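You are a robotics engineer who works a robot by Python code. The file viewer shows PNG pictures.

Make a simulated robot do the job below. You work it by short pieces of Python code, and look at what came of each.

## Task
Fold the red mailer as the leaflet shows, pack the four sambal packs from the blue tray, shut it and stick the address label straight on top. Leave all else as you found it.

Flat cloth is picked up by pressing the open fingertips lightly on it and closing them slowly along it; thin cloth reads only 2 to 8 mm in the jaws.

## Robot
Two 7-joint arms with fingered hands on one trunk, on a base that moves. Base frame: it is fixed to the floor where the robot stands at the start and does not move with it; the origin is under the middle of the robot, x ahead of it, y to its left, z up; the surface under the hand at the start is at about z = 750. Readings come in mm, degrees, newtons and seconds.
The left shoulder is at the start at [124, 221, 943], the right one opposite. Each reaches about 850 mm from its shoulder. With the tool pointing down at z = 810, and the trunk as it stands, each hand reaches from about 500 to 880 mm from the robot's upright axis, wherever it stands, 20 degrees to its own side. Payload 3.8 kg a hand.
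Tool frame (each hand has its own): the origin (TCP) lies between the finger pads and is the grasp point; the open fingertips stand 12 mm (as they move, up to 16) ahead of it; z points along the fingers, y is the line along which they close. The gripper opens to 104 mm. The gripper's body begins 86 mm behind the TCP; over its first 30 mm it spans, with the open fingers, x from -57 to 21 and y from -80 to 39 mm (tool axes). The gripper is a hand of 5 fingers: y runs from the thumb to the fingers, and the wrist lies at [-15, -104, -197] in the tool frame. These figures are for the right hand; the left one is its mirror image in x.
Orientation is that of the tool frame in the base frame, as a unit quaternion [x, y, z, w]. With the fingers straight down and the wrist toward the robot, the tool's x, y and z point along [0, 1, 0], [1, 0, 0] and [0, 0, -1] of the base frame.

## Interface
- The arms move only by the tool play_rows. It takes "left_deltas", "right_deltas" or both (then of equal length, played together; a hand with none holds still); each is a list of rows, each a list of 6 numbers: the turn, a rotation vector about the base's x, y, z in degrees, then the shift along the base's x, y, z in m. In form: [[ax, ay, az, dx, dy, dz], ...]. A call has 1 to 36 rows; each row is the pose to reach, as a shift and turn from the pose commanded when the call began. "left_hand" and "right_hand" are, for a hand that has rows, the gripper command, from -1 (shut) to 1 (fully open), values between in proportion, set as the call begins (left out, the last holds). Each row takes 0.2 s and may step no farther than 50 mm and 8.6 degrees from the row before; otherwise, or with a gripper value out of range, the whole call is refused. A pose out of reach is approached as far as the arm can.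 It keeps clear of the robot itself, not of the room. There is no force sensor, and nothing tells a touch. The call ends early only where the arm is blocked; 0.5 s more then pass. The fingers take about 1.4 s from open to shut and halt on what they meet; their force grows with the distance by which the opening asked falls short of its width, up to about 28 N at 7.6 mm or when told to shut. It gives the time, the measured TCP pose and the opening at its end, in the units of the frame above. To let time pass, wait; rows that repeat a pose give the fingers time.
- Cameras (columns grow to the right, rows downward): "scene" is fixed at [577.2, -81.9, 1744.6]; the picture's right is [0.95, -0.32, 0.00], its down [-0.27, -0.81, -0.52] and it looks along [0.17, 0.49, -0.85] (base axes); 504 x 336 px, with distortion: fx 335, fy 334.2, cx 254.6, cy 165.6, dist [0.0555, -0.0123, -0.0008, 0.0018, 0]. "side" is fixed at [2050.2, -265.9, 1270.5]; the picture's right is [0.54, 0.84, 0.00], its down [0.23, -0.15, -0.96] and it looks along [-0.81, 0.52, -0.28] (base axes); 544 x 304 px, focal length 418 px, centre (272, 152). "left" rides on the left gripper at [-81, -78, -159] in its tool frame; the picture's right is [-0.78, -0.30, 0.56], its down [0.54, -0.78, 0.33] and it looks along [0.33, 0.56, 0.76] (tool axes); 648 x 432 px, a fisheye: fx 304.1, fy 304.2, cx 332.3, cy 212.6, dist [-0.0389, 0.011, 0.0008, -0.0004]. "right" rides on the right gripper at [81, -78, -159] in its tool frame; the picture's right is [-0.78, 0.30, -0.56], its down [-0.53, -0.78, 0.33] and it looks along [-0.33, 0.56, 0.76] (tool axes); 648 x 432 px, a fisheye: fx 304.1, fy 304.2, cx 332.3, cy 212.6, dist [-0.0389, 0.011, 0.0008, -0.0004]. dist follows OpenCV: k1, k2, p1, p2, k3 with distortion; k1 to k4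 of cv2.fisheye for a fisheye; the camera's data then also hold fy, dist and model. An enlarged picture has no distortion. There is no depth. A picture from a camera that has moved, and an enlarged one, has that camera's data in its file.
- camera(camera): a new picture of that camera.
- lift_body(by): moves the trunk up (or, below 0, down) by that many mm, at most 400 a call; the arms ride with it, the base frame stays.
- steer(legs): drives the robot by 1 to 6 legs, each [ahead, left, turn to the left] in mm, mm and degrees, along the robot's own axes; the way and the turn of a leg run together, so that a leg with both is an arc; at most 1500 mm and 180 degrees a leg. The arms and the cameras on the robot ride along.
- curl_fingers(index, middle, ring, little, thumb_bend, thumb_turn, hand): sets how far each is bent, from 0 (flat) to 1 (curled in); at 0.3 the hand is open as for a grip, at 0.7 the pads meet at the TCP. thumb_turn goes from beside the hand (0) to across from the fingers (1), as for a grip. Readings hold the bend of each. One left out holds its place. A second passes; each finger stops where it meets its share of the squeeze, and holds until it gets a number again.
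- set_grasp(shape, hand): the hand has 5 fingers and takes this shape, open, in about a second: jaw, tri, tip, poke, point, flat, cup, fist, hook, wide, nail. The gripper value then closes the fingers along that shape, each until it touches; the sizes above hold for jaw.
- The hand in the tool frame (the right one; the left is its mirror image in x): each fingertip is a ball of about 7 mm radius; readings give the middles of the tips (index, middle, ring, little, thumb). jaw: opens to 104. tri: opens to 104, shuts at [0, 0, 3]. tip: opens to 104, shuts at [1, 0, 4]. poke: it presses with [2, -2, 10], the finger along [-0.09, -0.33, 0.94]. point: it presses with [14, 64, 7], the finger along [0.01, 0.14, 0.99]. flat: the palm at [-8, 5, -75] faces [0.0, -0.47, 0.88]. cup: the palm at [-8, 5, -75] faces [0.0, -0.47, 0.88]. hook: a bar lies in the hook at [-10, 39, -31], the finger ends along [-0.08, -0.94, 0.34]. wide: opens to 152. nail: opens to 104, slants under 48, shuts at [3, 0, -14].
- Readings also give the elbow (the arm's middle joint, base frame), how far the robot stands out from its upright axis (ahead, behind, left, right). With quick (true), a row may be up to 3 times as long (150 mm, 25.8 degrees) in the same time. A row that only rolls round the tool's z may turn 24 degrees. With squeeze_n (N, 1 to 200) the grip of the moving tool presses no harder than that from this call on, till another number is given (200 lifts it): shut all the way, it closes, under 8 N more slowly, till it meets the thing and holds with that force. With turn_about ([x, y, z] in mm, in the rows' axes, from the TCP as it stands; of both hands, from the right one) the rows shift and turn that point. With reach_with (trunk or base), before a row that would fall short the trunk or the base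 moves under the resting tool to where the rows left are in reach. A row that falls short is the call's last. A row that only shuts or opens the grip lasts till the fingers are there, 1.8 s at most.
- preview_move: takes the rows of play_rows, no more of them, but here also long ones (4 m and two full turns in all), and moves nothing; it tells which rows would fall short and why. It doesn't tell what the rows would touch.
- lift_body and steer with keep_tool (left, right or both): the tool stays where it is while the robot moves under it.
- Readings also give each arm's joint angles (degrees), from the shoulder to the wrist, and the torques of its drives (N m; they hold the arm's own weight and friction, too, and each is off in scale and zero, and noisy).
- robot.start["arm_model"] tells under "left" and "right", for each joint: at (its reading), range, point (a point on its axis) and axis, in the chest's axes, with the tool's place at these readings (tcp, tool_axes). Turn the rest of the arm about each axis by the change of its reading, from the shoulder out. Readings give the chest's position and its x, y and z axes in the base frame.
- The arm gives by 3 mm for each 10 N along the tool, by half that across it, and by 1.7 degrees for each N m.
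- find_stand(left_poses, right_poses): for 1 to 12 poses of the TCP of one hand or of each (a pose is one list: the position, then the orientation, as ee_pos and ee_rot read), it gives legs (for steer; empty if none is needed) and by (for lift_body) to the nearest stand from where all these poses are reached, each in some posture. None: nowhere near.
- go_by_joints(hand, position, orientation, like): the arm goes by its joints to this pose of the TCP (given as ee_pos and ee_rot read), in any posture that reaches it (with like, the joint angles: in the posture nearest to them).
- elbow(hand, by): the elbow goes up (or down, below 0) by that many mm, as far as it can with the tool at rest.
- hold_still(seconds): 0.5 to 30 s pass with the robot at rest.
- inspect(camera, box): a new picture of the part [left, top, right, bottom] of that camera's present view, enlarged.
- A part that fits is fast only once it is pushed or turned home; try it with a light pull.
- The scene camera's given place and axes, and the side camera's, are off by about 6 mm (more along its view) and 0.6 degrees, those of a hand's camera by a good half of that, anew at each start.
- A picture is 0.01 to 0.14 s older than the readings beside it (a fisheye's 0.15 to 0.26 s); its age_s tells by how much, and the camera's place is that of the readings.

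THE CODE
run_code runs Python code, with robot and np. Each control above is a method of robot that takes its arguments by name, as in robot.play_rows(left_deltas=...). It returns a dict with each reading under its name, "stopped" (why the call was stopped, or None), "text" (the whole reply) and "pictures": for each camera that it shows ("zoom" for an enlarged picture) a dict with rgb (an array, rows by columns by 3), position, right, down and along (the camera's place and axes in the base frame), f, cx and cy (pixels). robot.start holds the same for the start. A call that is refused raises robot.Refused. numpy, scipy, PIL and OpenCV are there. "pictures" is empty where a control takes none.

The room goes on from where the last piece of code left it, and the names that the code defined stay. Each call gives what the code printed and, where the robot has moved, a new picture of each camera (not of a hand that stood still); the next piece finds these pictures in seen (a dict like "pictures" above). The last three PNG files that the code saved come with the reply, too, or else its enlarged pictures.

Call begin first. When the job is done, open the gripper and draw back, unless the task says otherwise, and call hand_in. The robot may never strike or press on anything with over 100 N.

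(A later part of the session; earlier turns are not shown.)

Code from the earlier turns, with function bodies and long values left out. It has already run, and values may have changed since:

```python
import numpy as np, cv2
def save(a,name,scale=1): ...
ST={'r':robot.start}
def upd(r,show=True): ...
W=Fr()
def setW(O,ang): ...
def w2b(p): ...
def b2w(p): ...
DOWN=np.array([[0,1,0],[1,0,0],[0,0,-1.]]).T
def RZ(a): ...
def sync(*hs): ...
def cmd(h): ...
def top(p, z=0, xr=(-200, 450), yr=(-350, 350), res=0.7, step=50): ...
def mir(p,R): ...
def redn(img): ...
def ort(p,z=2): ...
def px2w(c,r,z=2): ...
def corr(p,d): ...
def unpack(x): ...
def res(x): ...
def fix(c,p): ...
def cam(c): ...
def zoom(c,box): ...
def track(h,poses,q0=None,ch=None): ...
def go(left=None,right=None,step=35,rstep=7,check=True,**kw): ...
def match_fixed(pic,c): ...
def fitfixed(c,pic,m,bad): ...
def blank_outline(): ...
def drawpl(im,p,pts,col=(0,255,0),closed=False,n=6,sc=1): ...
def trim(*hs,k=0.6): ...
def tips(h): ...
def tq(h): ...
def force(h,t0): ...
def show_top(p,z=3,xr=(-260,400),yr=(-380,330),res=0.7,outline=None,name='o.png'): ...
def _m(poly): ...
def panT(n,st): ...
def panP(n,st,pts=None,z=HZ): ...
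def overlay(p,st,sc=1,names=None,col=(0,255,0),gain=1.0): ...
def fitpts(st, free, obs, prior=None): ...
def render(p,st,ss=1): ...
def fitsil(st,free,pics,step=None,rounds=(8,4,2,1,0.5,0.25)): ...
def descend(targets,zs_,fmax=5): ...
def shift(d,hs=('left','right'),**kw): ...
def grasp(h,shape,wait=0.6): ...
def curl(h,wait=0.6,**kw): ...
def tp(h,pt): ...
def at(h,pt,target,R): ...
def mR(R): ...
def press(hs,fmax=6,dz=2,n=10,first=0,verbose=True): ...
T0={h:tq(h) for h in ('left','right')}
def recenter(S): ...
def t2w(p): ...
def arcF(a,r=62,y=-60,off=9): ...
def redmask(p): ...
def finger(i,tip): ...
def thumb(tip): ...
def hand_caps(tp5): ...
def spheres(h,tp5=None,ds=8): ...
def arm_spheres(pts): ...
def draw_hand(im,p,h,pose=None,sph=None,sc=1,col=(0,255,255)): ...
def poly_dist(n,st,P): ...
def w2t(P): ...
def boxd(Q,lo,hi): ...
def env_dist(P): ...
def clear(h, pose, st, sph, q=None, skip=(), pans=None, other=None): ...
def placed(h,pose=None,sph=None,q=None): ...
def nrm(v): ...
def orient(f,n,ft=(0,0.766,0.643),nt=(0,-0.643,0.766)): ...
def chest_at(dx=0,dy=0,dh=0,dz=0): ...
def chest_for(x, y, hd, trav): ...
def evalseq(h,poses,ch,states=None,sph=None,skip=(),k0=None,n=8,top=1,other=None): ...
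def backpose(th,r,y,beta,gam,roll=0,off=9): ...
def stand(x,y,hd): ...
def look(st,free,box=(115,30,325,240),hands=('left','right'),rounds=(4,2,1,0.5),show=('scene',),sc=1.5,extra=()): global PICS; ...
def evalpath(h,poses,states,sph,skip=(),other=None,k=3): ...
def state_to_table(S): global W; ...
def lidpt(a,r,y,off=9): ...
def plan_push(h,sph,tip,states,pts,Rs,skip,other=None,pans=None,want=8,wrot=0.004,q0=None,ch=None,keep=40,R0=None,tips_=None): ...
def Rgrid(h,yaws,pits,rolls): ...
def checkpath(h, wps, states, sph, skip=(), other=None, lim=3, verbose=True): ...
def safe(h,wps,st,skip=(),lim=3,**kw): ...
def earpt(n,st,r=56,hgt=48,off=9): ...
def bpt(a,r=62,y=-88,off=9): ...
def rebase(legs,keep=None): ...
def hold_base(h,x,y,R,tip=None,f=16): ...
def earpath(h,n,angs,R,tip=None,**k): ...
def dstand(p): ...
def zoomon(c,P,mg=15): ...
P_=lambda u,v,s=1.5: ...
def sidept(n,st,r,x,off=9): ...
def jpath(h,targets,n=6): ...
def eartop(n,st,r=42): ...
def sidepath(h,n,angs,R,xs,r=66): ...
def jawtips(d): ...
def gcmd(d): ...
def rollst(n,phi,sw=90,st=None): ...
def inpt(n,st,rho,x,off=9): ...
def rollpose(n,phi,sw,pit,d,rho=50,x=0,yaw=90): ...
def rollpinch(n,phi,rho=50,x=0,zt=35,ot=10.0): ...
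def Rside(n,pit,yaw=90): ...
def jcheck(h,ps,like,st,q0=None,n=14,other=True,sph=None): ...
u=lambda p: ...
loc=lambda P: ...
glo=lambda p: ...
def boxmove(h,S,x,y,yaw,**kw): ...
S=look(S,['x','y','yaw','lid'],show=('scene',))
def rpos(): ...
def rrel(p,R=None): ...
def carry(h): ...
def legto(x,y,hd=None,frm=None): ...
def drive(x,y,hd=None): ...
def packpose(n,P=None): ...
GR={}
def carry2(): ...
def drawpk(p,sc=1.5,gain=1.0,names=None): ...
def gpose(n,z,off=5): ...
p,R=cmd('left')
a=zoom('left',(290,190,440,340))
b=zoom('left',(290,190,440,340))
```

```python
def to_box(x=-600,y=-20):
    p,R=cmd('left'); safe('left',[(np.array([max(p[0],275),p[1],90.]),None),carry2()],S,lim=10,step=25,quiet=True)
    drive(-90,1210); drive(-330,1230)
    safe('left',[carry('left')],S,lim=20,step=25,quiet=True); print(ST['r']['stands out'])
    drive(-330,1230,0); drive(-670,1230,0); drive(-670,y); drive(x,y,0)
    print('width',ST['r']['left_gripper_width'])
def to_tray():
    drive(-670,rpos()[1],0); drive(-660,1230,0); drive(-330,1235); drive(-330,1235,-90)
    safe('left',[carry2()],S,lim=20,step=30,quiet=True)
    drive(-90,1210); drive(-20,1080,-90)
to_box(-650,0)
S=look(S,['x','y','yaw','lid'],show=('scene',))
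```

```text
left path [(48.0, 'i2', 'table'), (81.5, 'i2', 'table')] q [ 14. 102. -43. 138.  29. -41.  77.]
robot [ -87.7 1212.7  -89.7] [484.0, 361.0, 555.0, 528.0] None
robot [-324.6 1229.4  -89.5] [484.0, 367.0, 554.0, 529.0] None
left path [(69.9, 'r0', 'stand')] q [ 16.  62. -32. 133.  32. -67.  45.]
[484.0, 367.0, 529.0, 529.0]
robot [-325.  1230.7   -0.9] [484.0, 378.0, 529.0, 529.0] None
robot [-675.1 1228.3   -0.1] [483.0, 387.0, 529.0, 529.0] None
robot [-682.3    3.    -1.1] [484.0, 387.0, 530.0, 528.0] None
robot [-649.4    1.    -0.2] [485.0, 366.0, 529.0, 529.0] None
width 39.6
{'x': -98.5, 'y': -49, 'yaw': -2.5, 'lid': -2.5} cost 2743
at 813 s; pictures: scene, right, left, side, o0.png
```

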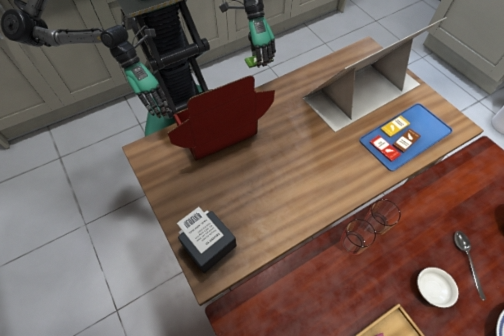

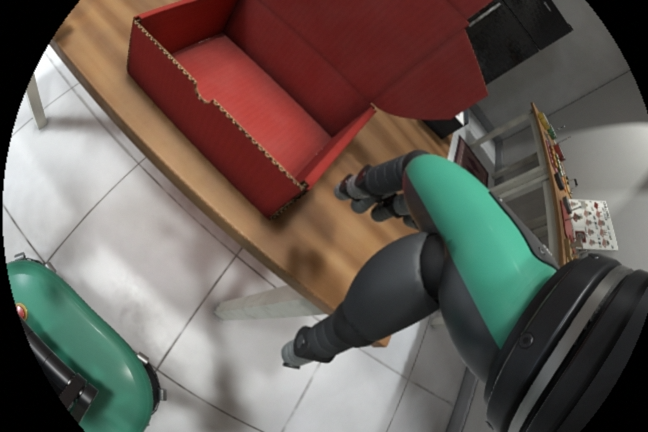

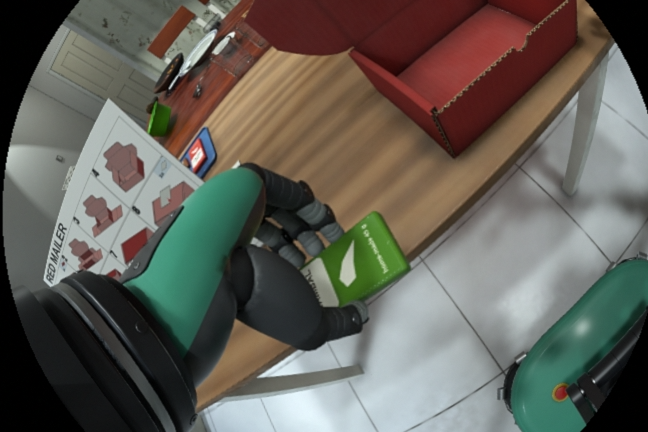

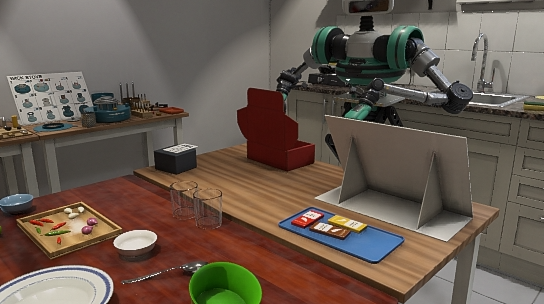

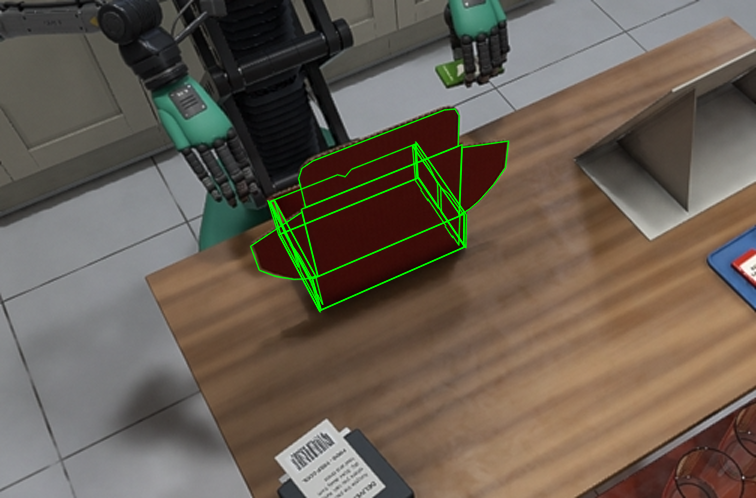

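```python
S.update(x=-100.5,y=-48,yaw=-2.4)
safe('right',[rrel([390,-260,115],RZ(10)@DOWN)],S,lim=10,quiet=True)
drive(-575,-10,0)
R_,t_=panT('base',S); loc=lambda P:((P-t_)@R_); glo=lambda p:np.array(p,float)@R_.T+t_
Rpl=R_@RZ(-90)@DOWN
def packsph(h,half=(48.5,22),cx=5):
    P,Rr,N=spheres(h); g=np.array([[cx+a,b,5.] for a in np.linspace(-half[0]+6,half[0]-6,7) for b in np.linspace(-half[1]+6,half[1]-6,4)])
    return np.vstack([P,g]),np.r_[Rr,[7]*len(g)],np.r_[N,['pack']*len(g)]
def placepath(x,y,z): return [(glo([-40,120,135]),R_@RZ(-50)@DOWN),(glo([-8,y+20,120]),Rpl),(glo([x,y,70]),Rpl),(glo([x,y,z+14]),Rpl)]
w=placepath(0,-33,16.5)
print(checkpath('left',w,S,packsph('left'),other=placed('right')))
print(clear('left',(glo([0,-33,16.5]),Rpl),S,spheres('left',jawtips(72)))[:5])
print(clear('left',(glo([0,33,16.5]),Rpl),S,spheres('left',jawtips(72)))[:5])
```

```text
right path [(34.1, 'i2', 'SR')] q [ -1.  87. -21. 136.  37. -48.  55.]
robot [-567.9   -7.9    0. ] [476.0, 375.0, 529.0, 572.0] None
left path [(35.2, 'pack', 'PL'), (30.0, 'pack', 'lid'), (20.5, 'pack', 'B'), (15.5, 'pack', 'base')] q [ 53.  14. -65.  73.  75. -62. -50.]
15.5
[(2.2, 'm2', 'base'), (5.2, 'm2', 'table'), (14.2, 'm0', 'IR'), (19.0, 'palm', 'lid'), (19.7, 'm0', 'BER')]
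[(2.2, 'm2', 'base'), (5.2, 'm2', 'table'), (18.0, 't1', 'IL'), (19.0, 'palm', 'lid'), (20.1, 't0', 'PL')]
at 815 s; pictures: scene, right, left, side
```

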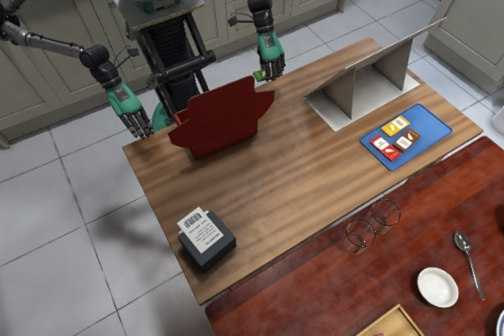

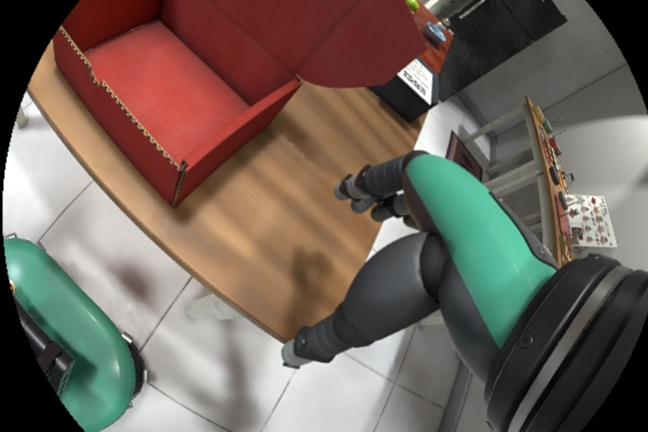

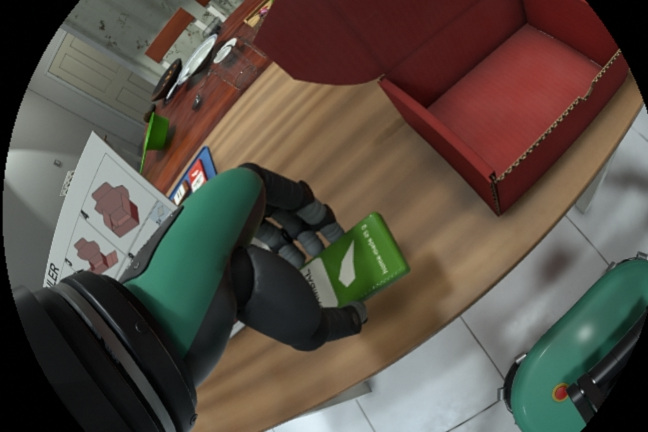

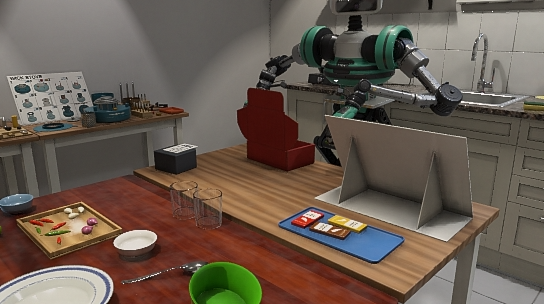

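```python
def place(x,y,z,opening=70,sph=None):
    w=placepath(x,y,z); m=checkpath('left',w,S,sph or packsph('left'),other=placed('right')); assert m>6
    go(left=w,step=22,rstep=6,hold=1,quiet=True); trim('left'); go(left=(glo([x,y,z+6]),Rpl),step=5,hold=1,quiet=True); T0['left']=tq('left')
    go(left=(glo([x,y,z]),Rpl),step=3,hold=1); print(force('left',T0['left']),loc(tips('left')).round(1).tolist())
def letgo(opening):
    go(left=(None,None),lh=gcmd(opening),hold=3,quiet=True)
    p,R=cmd('left'); go(left=(p+[0,0,25],None),step=8,quiet=True); go(left=(p+[-5,0,105],None),step=25,hold=2,quiet=True)
place(0,-34,17.5)
save(cam('left')['rgb'],'a.png',1.5)
```

```text
left path [(35.2, 'pack', 'PL'), (30.0, 'pack', 'lid'), (20.5, 'pack', 'B'), (16.5, 'pack', 'base')] q [ 53.  14. -65.  73.  75. -62. -50.]
left at [-102.8  -82.3   17.6] err [-0.9 -0.3  0.1] rot 0.5 w 40.8 q [46, 10, -54, 70, 67, -67, -54] elb [-329.  239.  233.]
[ 0.6 -1.5  1. ] [[-6.7, -61.6, 14.2], [9.9, -60.1, 15.1], [25.6, -58.5, 18.0], [40.6, -58.1, 30.0], [-1.9, -4.1, 14.3]]
at 821 s; pictures: scene, left, side, a.png
```

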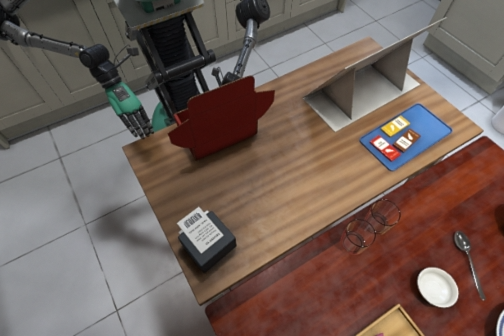

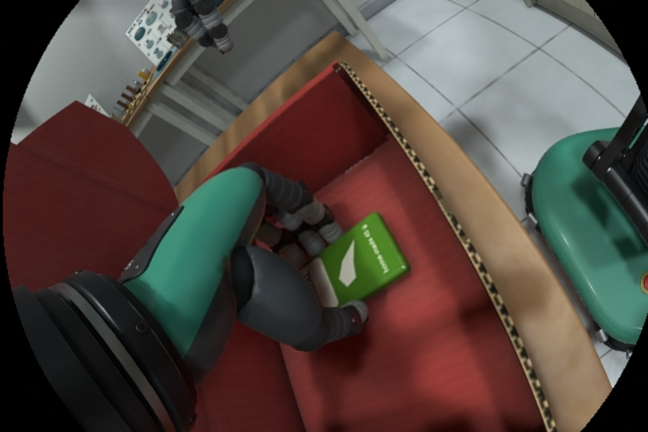

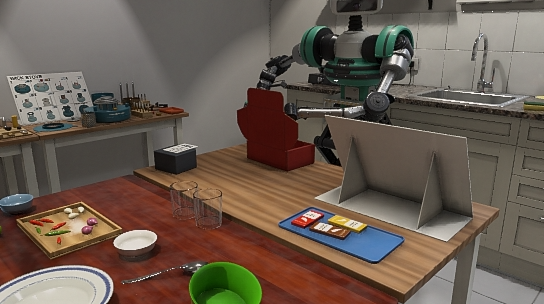

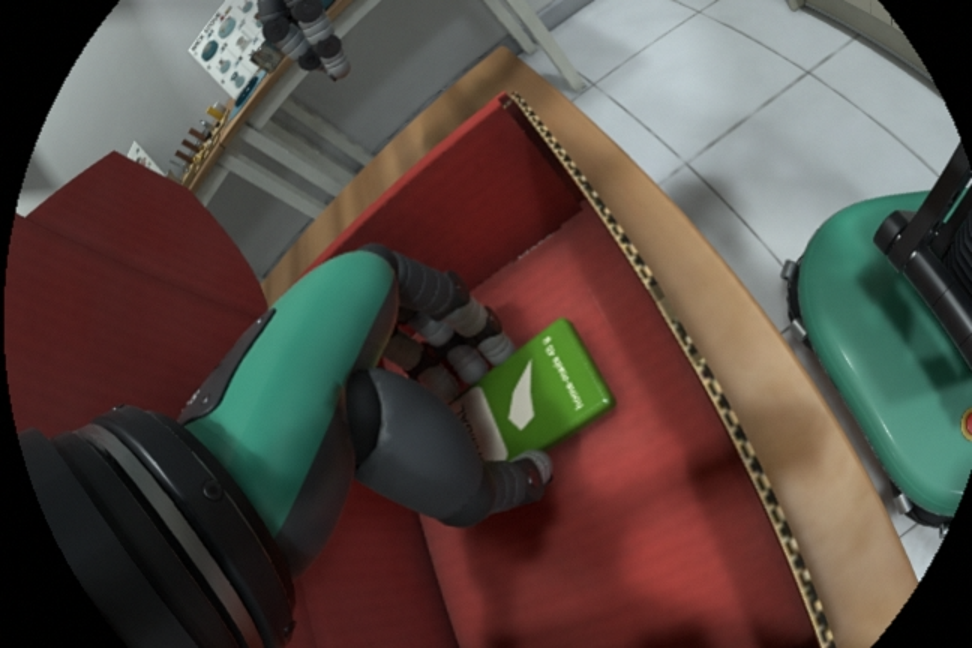

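```python
go(left=(glo([0,-34,16.5]),Rpl),step=3,quiet=True)
letgo(72)
l=cam('left')
def topbox(p,z,res=0.35,g=1.3):
    global W
    O,a=W.O.copy(),W.ang; setW(w2b([S['x'],S['y'],0]),a+S['yaw']); im=top(p,z=z,xr=(-100,100),yr=(-140,140),res=res,step=25); setW(O,a); return np.clip(im*g,0,255)
save(topbox(l,16),'a.png'); 
save(np.clip(zoomon('left',np.array([glo([-70,-108,3]),glo([70,-108,3]),glo([0,-90,30])]))['rgb']*1.8,0,255),'b.png',1.2)
save(np.clip(zoomon('right',np.array([glo([-70,108,3]),glo([70,108,3]),glo([0,90,30])]))['rgb']*1.8,0,255),'c.png',1.2)
```

```text
at 826 s; pictures: scene, left, side, a.png, b.png, c.png
```

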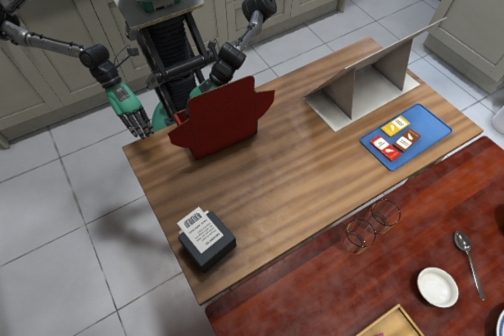

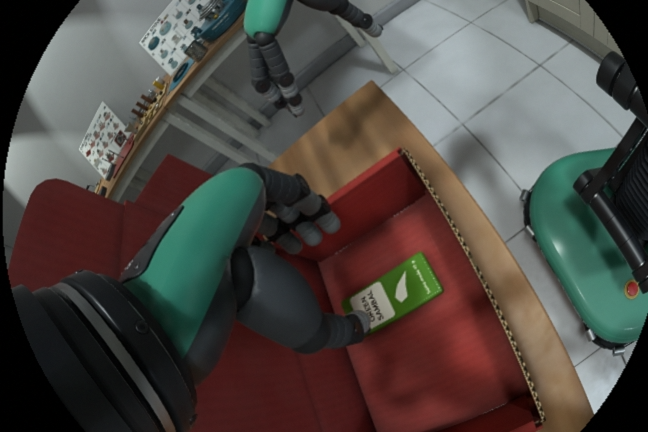

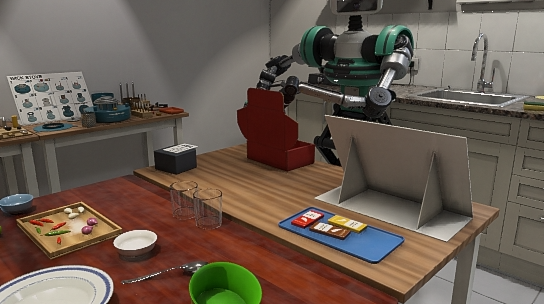

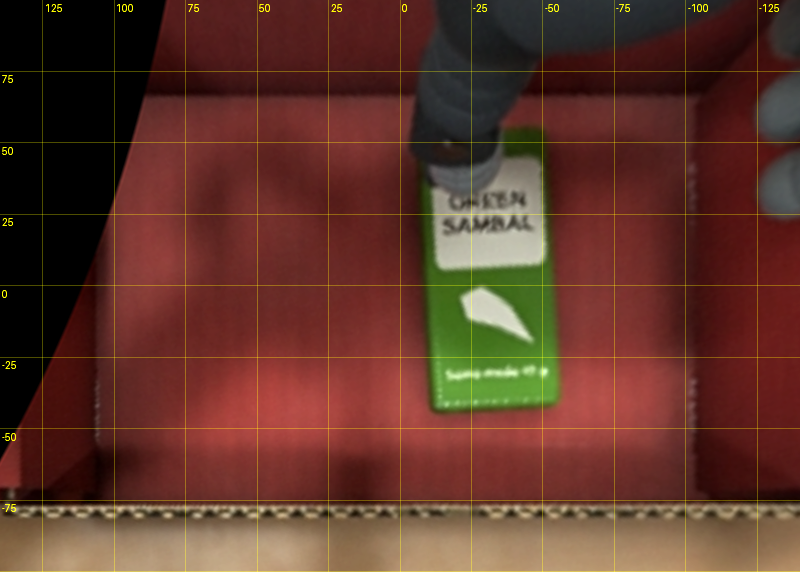

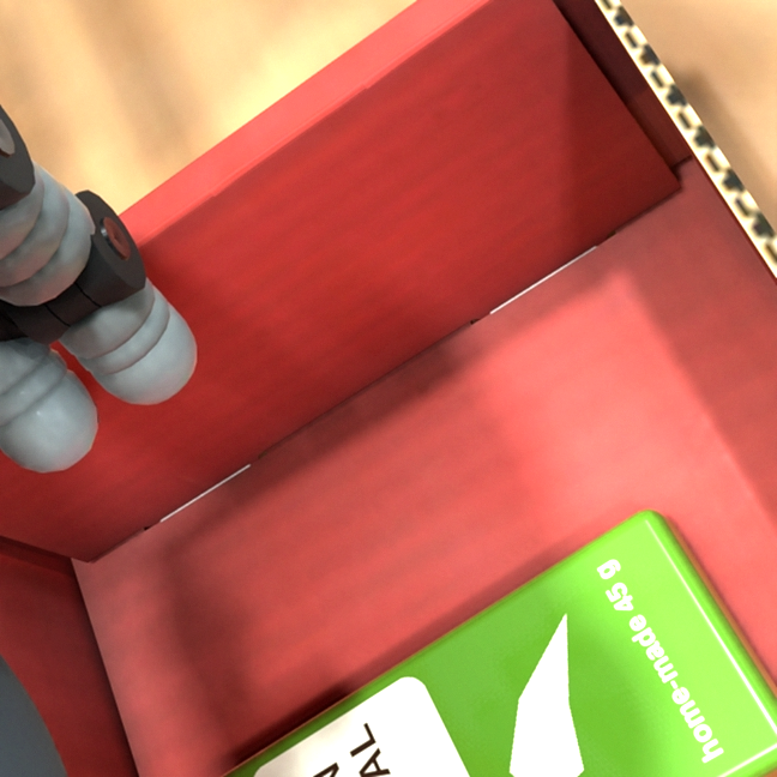

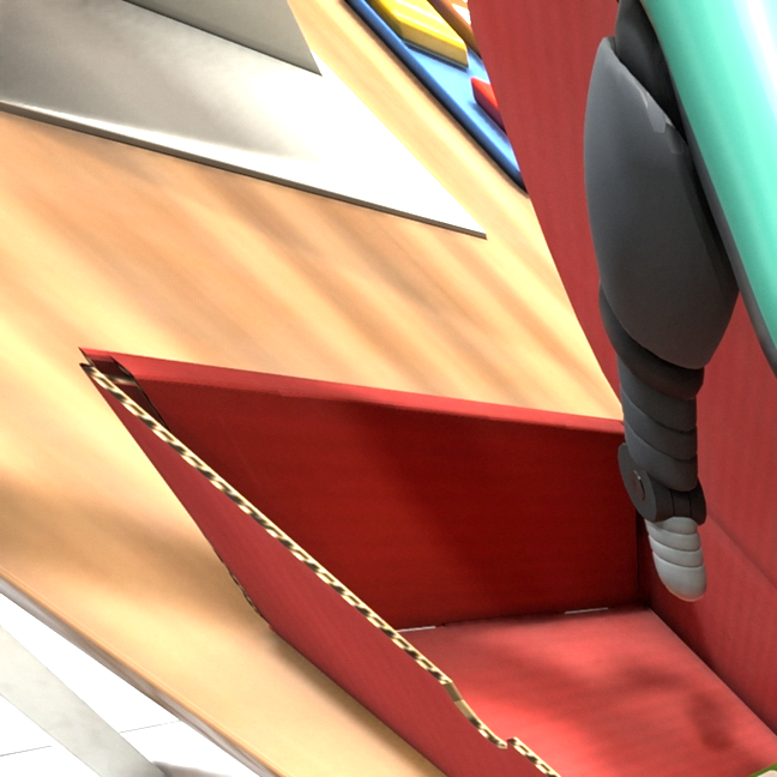

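```python
def leave_box():
    safe('left',[(glo([-40,120,135]),R_@RZ(-50)@DOWN),carry('left')],S,lim=10,step=30,quiet=True)
    drive(-670,rpos()[1],0)
    safe('right',[carry('right')],S,lim=10,quiet=True)
    for h in ('left','right'):
        e=b2w(ST['r'][h+'_elbow'])[2]
        if e>275: upd(robot.elbow(hand=h,by=float(255-e)))
    sync(); print(ST['r']['stands out'])
leave_box(); to_tray()
c,yaw=GR['red']
safe('left',[(np.array([c[0]+20,600,100.]),RZ(yaw)@DOWN),(np.array([c[0]+15,c[1]+20,85.]),RZ(yaw)@DOWN)],S,lim=20,step=30,hold=2)
l=cam('left'); save(top(l,z=16.7,xr=(150,360),yr=(340,580),res=0.3,step=25),'b.png')
```

```text
left path [(31.0, 'palm', 'lid'), (38.4, 'i2', 'PL')] q [ 31.  70. -49. 132.  33. -63.  53.]
robot [-672.1  -10.5    0.1] [481.0, 384.0, 534.0, 572.0] None
right path [(41.5, 'i2', 'SR')] q [ 16.  63. -32. 132.  32. -67.  45.]
[487.0, 383.0, 534.0, 535.0]
robot [-678.8 1246.9    1.8] [487.0, 384.0, 535.0, 534.0] None
robot [-323.5 1234.5    2. ] [487.0, 362.0, 534.0, 535.0] None
robot [-326.4 1238.9  -88.4] [487.0, 363.0, 534.0, 535.0] None
left path [(75.2, 'l2', 'stand')] q [ 13. 103. -41. 138.  30. -40.  77.]
robot [ -86.7 1210.7  -87.8] [487.0, 335.0, 568.0, 534.0] None
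robot [ -22.9 1076.6  -90.1] [488.0, 368.0, 567.0, 535.0] None
left path [(75.3, 'cam', 'stand'), (71.6, 'cam', 'stand')] q [ 53.  38. -46.  69.  38. -57.  28.]
left at [277.4 424.2  85.1] err [0.2 0.4 0.1] rot 0.2 w 56.6 q [48, 32, -33, 68, 31, -61, 22] elb [340. 853. 268.]
at 855 s; pictures: scene, right, left, side, b.png
```

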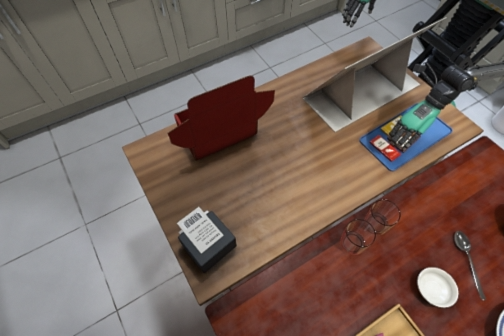

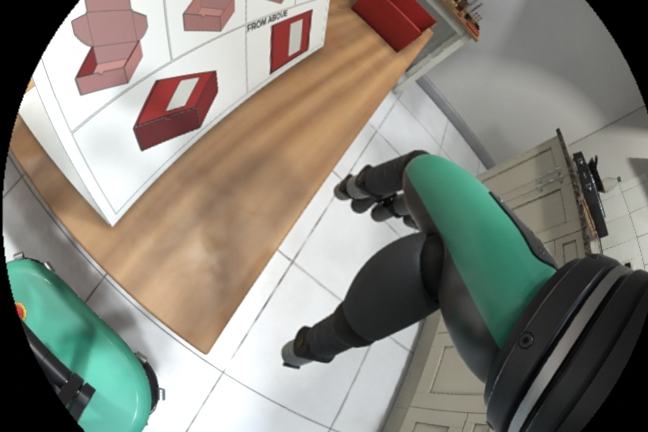

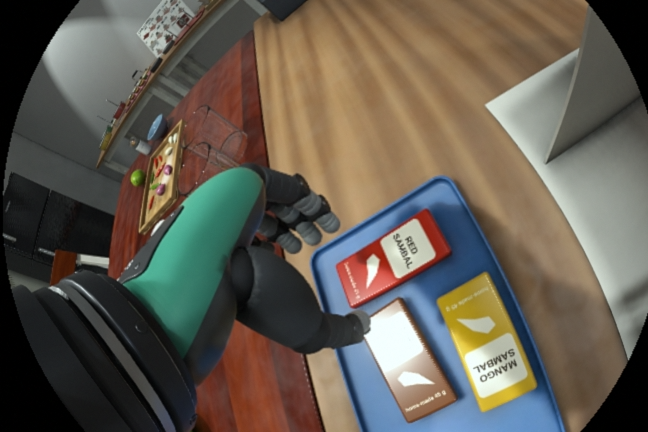

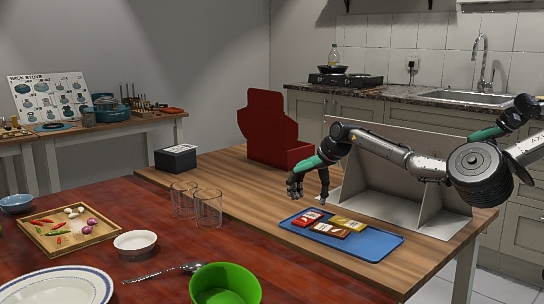

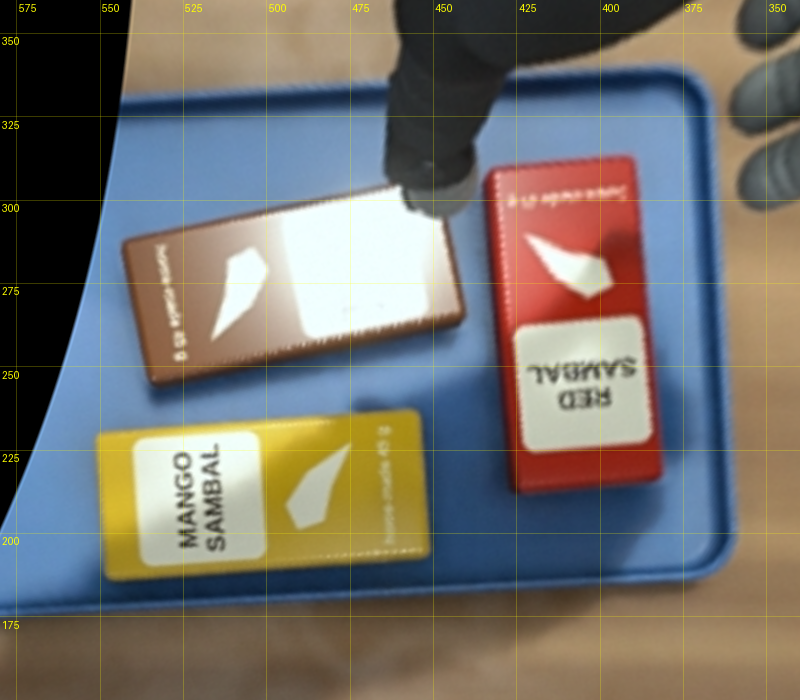

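```python
GR['red']=(np.array([262.3,408.5,16.7]),-85.0)
go(left=gpose('red',45,13),lh=gcmd(66),step=15,hold=2,quiet=True); trim('left'); go(left=gpose('red',32,13),step=8,hold=2)
l=cam('left'); im=top(l,z=16.7,xr=(170,340),yr=(340,520),res=0.25,step=25)
for t in tips('left'): cv2.circle(im,(int((520-t[1])/0.25),int((340-t[0])/0.25)),30,(0,255,0),1)
save(im,'b.png')
```

```text
left at [249.2 407.2  32.9] err [-0.2 -0.2  0.9] rot 0.3 w 50.8 q [49, 24, -35, 56, 28, -53, 21] elb [304. 837. 266.]
at 857 s; pictures: scene, left, side, b.png
```

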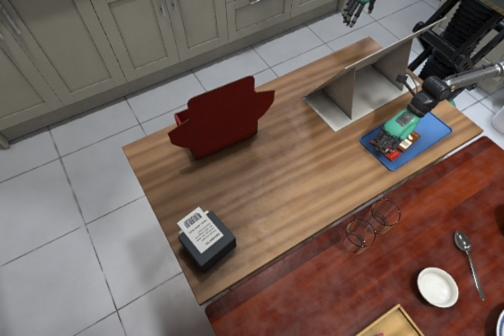

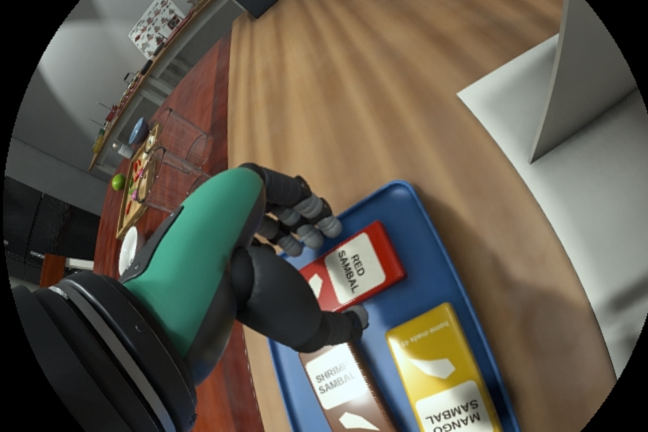

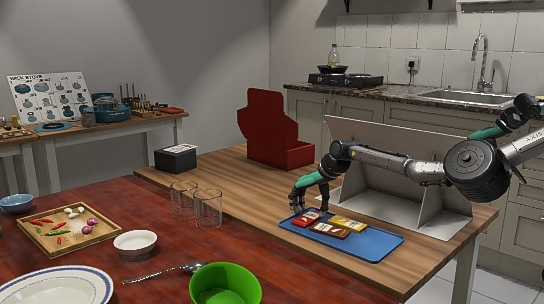

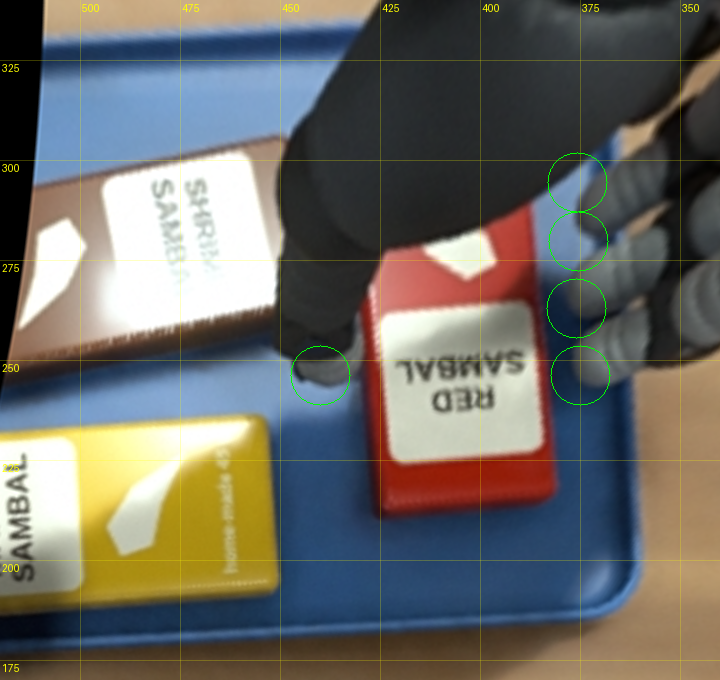

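```python
GR['red']=(np.array([262.3,407.5,16.7]),-85.0)
go(left=gpose('red',26,13),step=4,hold=1,quiet=True); T0['left']=tq('left')
go(left=gpose('red',16,13),step=4,hold=1); print(force('left',T0['left']),tips('left').round(1).tolist())
go(left=(None,None),lh=-1,squeeze_n=10,hold=4); print(force('left',T0['left']),tips('left').round(1).tolist())
p,R=cmd('left'); go(left=(p+[0,0,32],None),step=8,hold=2)
save(zoom('side',(275,185,365,255))['rgb'],'b.png',1.5)
```

```text
left at [248.3 407.4  17.5] err [-1.   1.   1.5] rot 0.3 w 50.8 q [49, 23, -35, 53, 27, -51, 21] elb [298. 833. 264.]
[0.6 3.3 3.7] [[245.4, 375.0, 13.6], [261.9, 376.0, 13.0], [278.7, 375.5, 16.6], [293.4, 375.8, 29.8], [245.3, 440.2, 14.7]]
left at [248.3 407.6  17.5] err [-1.1  1.2  1.5] rot 0.2 w 40.8 q [49, 23, -35, 53, 27, -51, 21] elb [300. 836. 263.]
[-0.1  0.9  2.4] [[244.0, 378.8, 13.3], [261.4, 380.2, 13.7], [277.7, 381.6, 15.7], [292.3, 386.5, 29.8], [244.4, 436.6, 15.1]]
left at [248.9 406.7  47.6] err [-0.5  0.4 -0.4] rot 0.3 w 39.8 q [50, 25, -34, 58, 28, -56, 21] elb [308. 834. 266.]
at 861 s; pictures: scene, left, side, b.png
```

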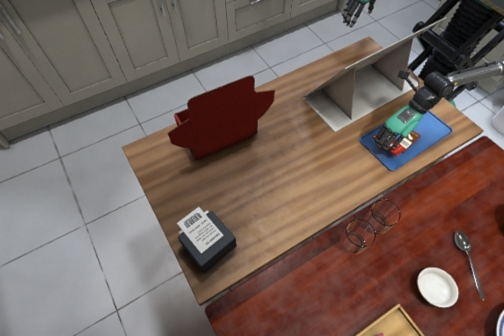

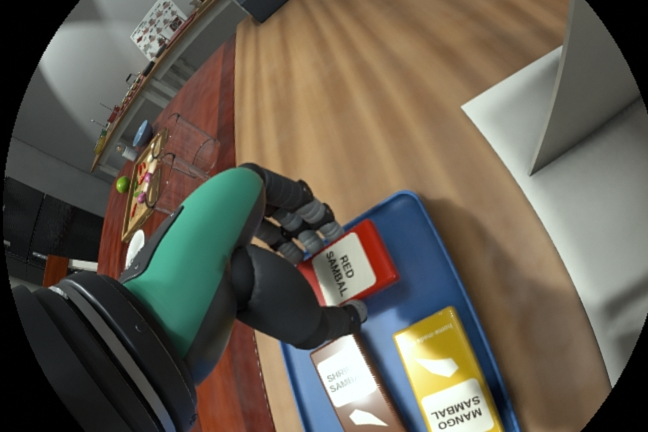

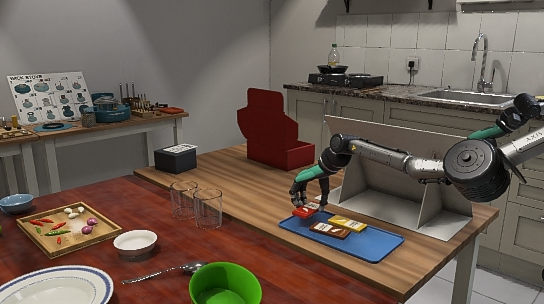

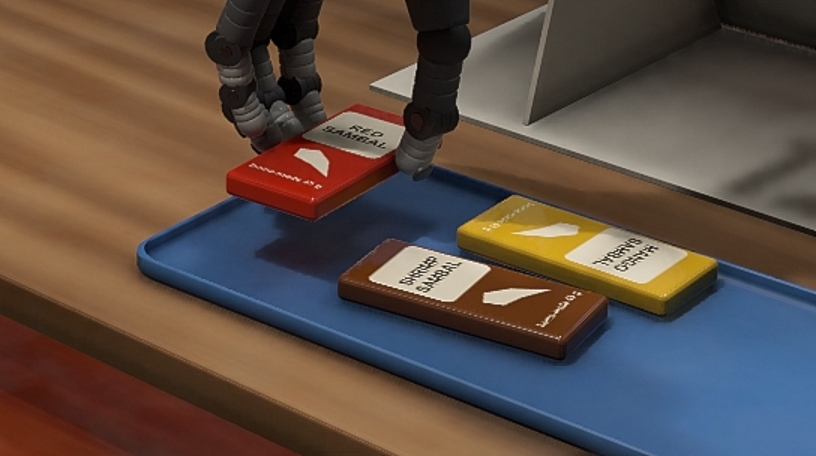

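```python
def creep(sec=6,box=(290,190,440,340)):
    a=zoom('left',box); upd(robot.hold_still(seconds=sec)); b=zoom('left',box)
    save(np.hstack([a['rgb'],b['rgb']]),'a.png',0.8); print(ST['r']['left_gripper_width'])
creep(8)
print(ST['r']['left_fingertips'])
```

```text
39.8
[[-5.8, 26.9, 3.8], [10.8, 28.4, 3.8], [27.1, 27.7, 1.0], [42.1, 24.7, -12.3], [0.6, -29.5, 2.6]]
at 869 s; pictures: scene, side, a.png
```

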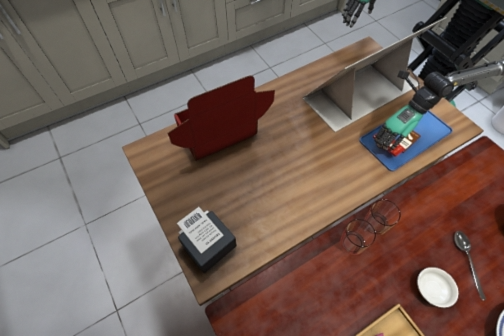

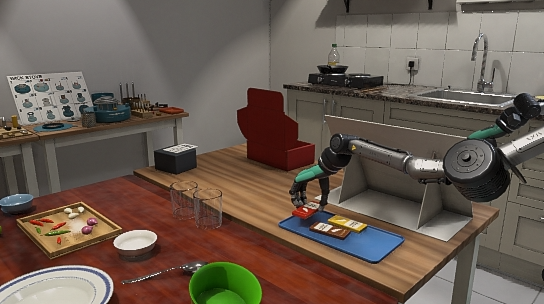

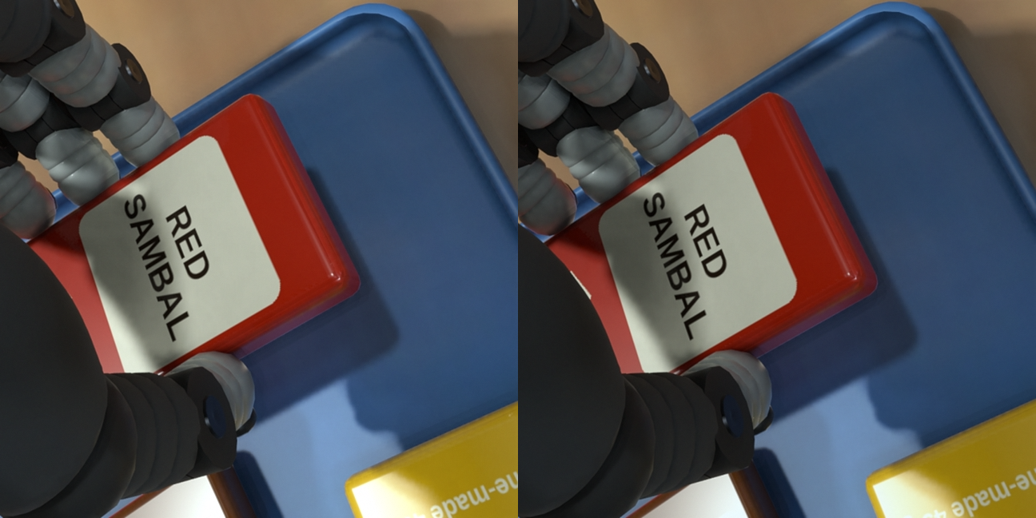

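```python
to_box(-660,-10)
safe('right',[rrel([390,-260,115],RZ(10)@DOWN)],S,lim=10,quiet=True)
drive(-575,-10,0)
S=look(S,['x','y','yaw','lid'],show=())
R_,t_=panT('base',S)
w=placepath(-7,36,17.5)
m=checkpath('left',w[:3],S,packsph('left',cx=13),other=placed('right')); assert m>6
go(left=w[:3],step=22,rstep=6,hold=2)
l=cam('left'); save(topbox(l,16),'a.png'); save(overlay(l,S,1.5),'b.png')
```

```text
left path [(47.4, 'i2', 'table'), (70.0, 'cam', 'stand')] q [ 19. 100. -46. 138.  30. -42.  74.]
robot [ -85.3 1215.9  -90.2] [488.0, 325.0, 571.0, 535.0] None
robot [-332.1 1232.   -90.6] [488.0, 337.0, 571.0, 535.0] None
left path [(75.1, 'r0', 'stand')] q [ 15.  64. -32. 133.  32. -67.  46.]
[487.0, 337.0, 546.0, 535.0]
robot [-330.9 1227.3   -0.4] [487.0, 363.0, 545.0, 535.0] None
robot [-676.9 1238.2   -0.7] [486.0, 371.0, 545.0, 535.0] None
robot [-685.2    9.    -2.3] [488.0, 372.0, 546.0, 535.0] None
robot [-669.8   -5.3    0.2] [487.0, 368.0, 546.0, 534.0] None
width 40.7
right path [(45.9, 'i2', 'SR')] q [  2.  86. -23. 136.  37. -49.  54.]
robot [-568.7  -11.3    0.2] [475.0, 365.0, 545.0, 577.0] None
{'x': -99.5, 'y': -47.5, 'yaw': -2.2, 'lid': -3.0} cost 4820
left path [(36.4, 'pack', 'PL'), (22.2, 'pack', 'lid'), (19.5, 'pack', 'B')] q [ 53.  27. -62.  86.  81. -66. -49.]
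left at [-107.8  -11.6   71.9] err [-2.7 -0.4  1.9] rot 0.1 w 40.6 q [46, 23, -52, 86, 73, -73, -50] elb [-339.  304.  245.]
at 901 s; pictures: scene, right, left, side, a.png, b.png
```

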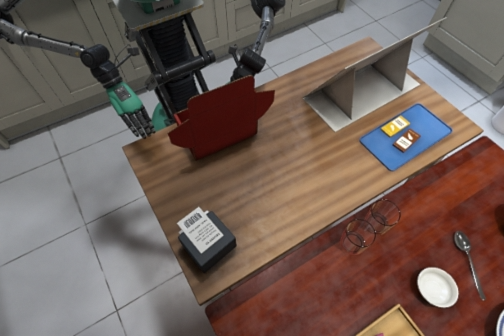

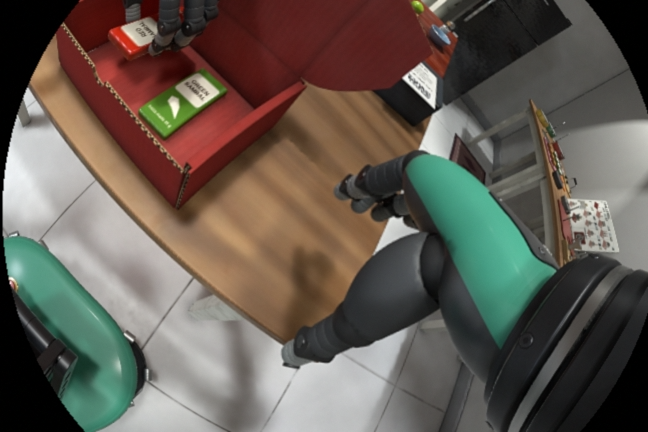

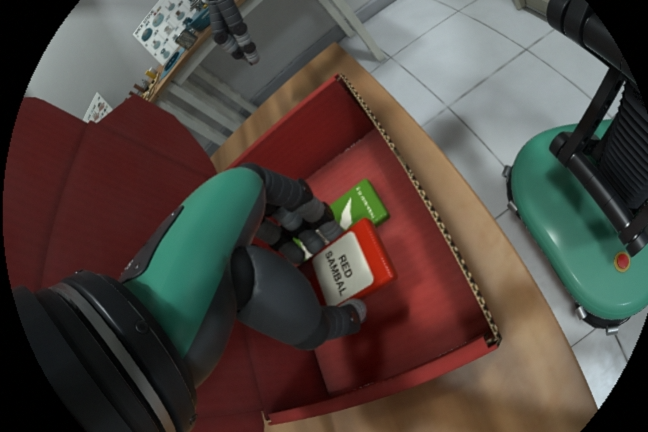

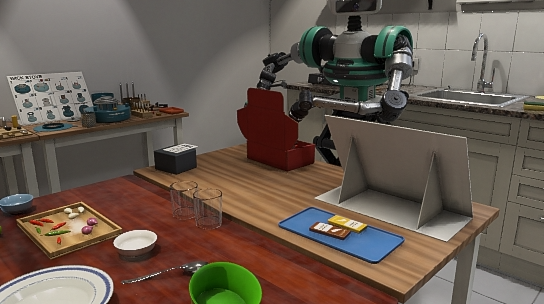

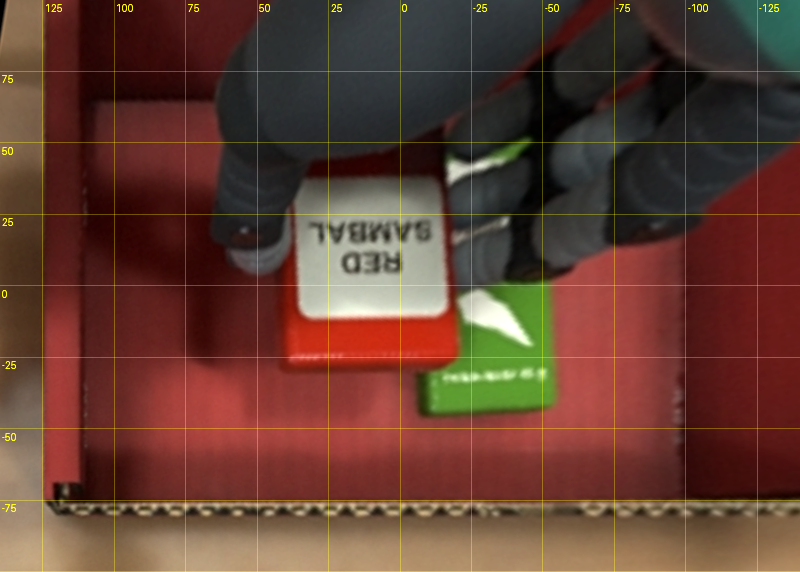

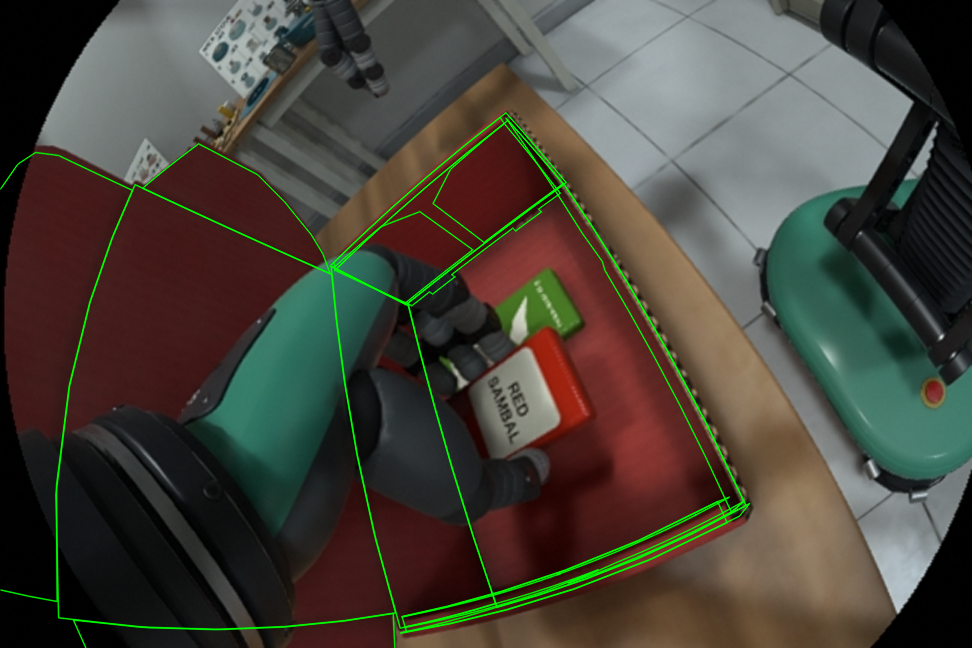

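```python
go(left=(glo([-7,41,32]),Rpl),step=12,hold=1,quiet=True); trim('left'); go(left=(glo([-7,41,24]),Rpl),step=4,hold=1,quiet=True); T0['left']=tq('left')
go(left=(glo([-7,41,16.5]),Rpl),step=3,hold=1); print(force('left',T0['left']),loc(tips('left')).round(1).tolist())
letgo(65)
l=cam('left'); save(topbox(l,16),'a.png')
```

```text
left at [-104.7   -8.4   16.8] err [ 0.2 -2.2  0.3] rot 0.2 w 40.8 q [43, 21, -53, 79, 72, -68, -57] elb [-347.  295.  233.]
[ 0.7 -1.   0.2] [[-12.6, 11.9, 12.6], [4.3, 10.8, 12.5], [19.6, 11.3, 16.0], [35.3, 14.1, 29.2], [-5.9, 67.1, 13.1]]
at 909 s; pictures: scene, left, side, a.png
```

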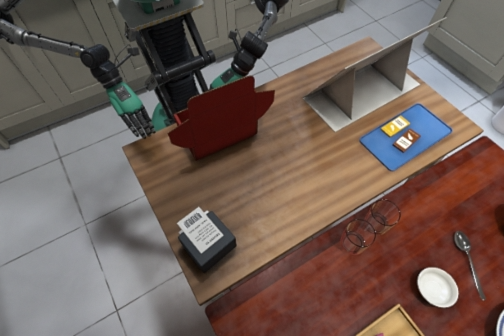

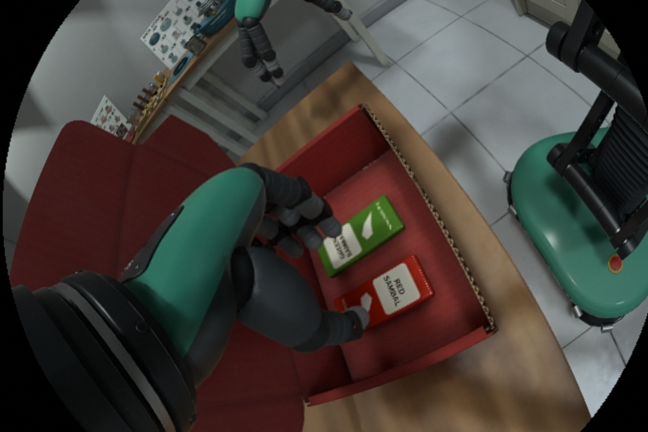

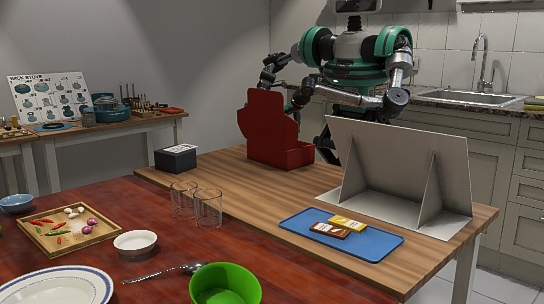

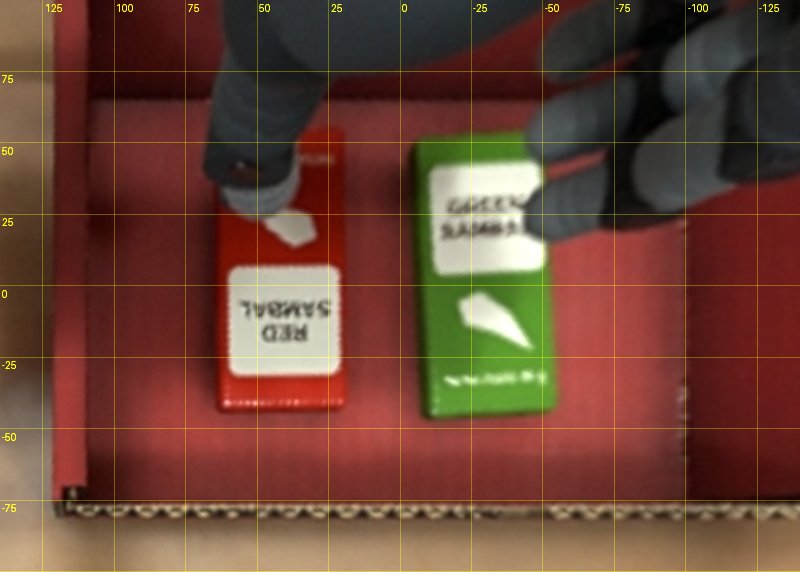

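```python
leave_box(); to_tray()
c,yaw=GR['shrimp']
safe('left',[(np.array([c[0]+20,620,100.]),RZ(yaw)@DOWN),(np.array([c[0]+25,c[1]+10,75.]),RZ(yaw)@DOWN)],S,lim=20,step=30,hold=2,lh=1)
l=cam('left'); save(top(l,z=16.7,xr=(150,360),yr=(400,620),res=0.27,step=25),'b.png')
```

```text
left path [(35.6, 't2', 'IL'), (37.2, 'i2', 'PL')] q [ 30.  70. -48. 133.  34. -63.  53.]
robot [-670.9  -12.5    0.4] [477.0, 364.0, 542.0, 577.0] None
right path [(41.0, 'i2', 'SR')] q [ 17.  64. -33. 133.  32. -67.  46.]
[491.0, 365.0, 520.0, 536.0]
robot [-676.2 1200.8    2.5] [491.0, 364.0, 521.0, 534.0] None
robot [-329.  1234.1    2.5] [490.0, 360.0, 520.0, 536.0] None
robot [-328.7 1236.4  -88.8] [491.0, 347.0, 520.0, 536.0] None
left path [(75.0, 'l2', 'stand')] q [ 11. 104. -40. 139.  28. -40.  79.]
robot [ -92.1 1206.   -88.7] [491.0, 363.0, 549.0, 537.0] None
robot [ -24.7 1078.1  -90.1] [491.0, 344.0, 551.0, 536.0] None
left path [(82.1, 'cam', 'stand'), (62.6, 'i2', 'table')] q [ 37.  50. -39.  91.  34. -61.  41.]
left at [301.5 498.6  77.4] err [0.5 0.3 2.4] rot 0.1 w 96.4 q [29, 41, -23, 91, 28, -66, 32] elb [378. 922. 247.]
at 938 s; pictures: scene, right, left, side, b.png
```

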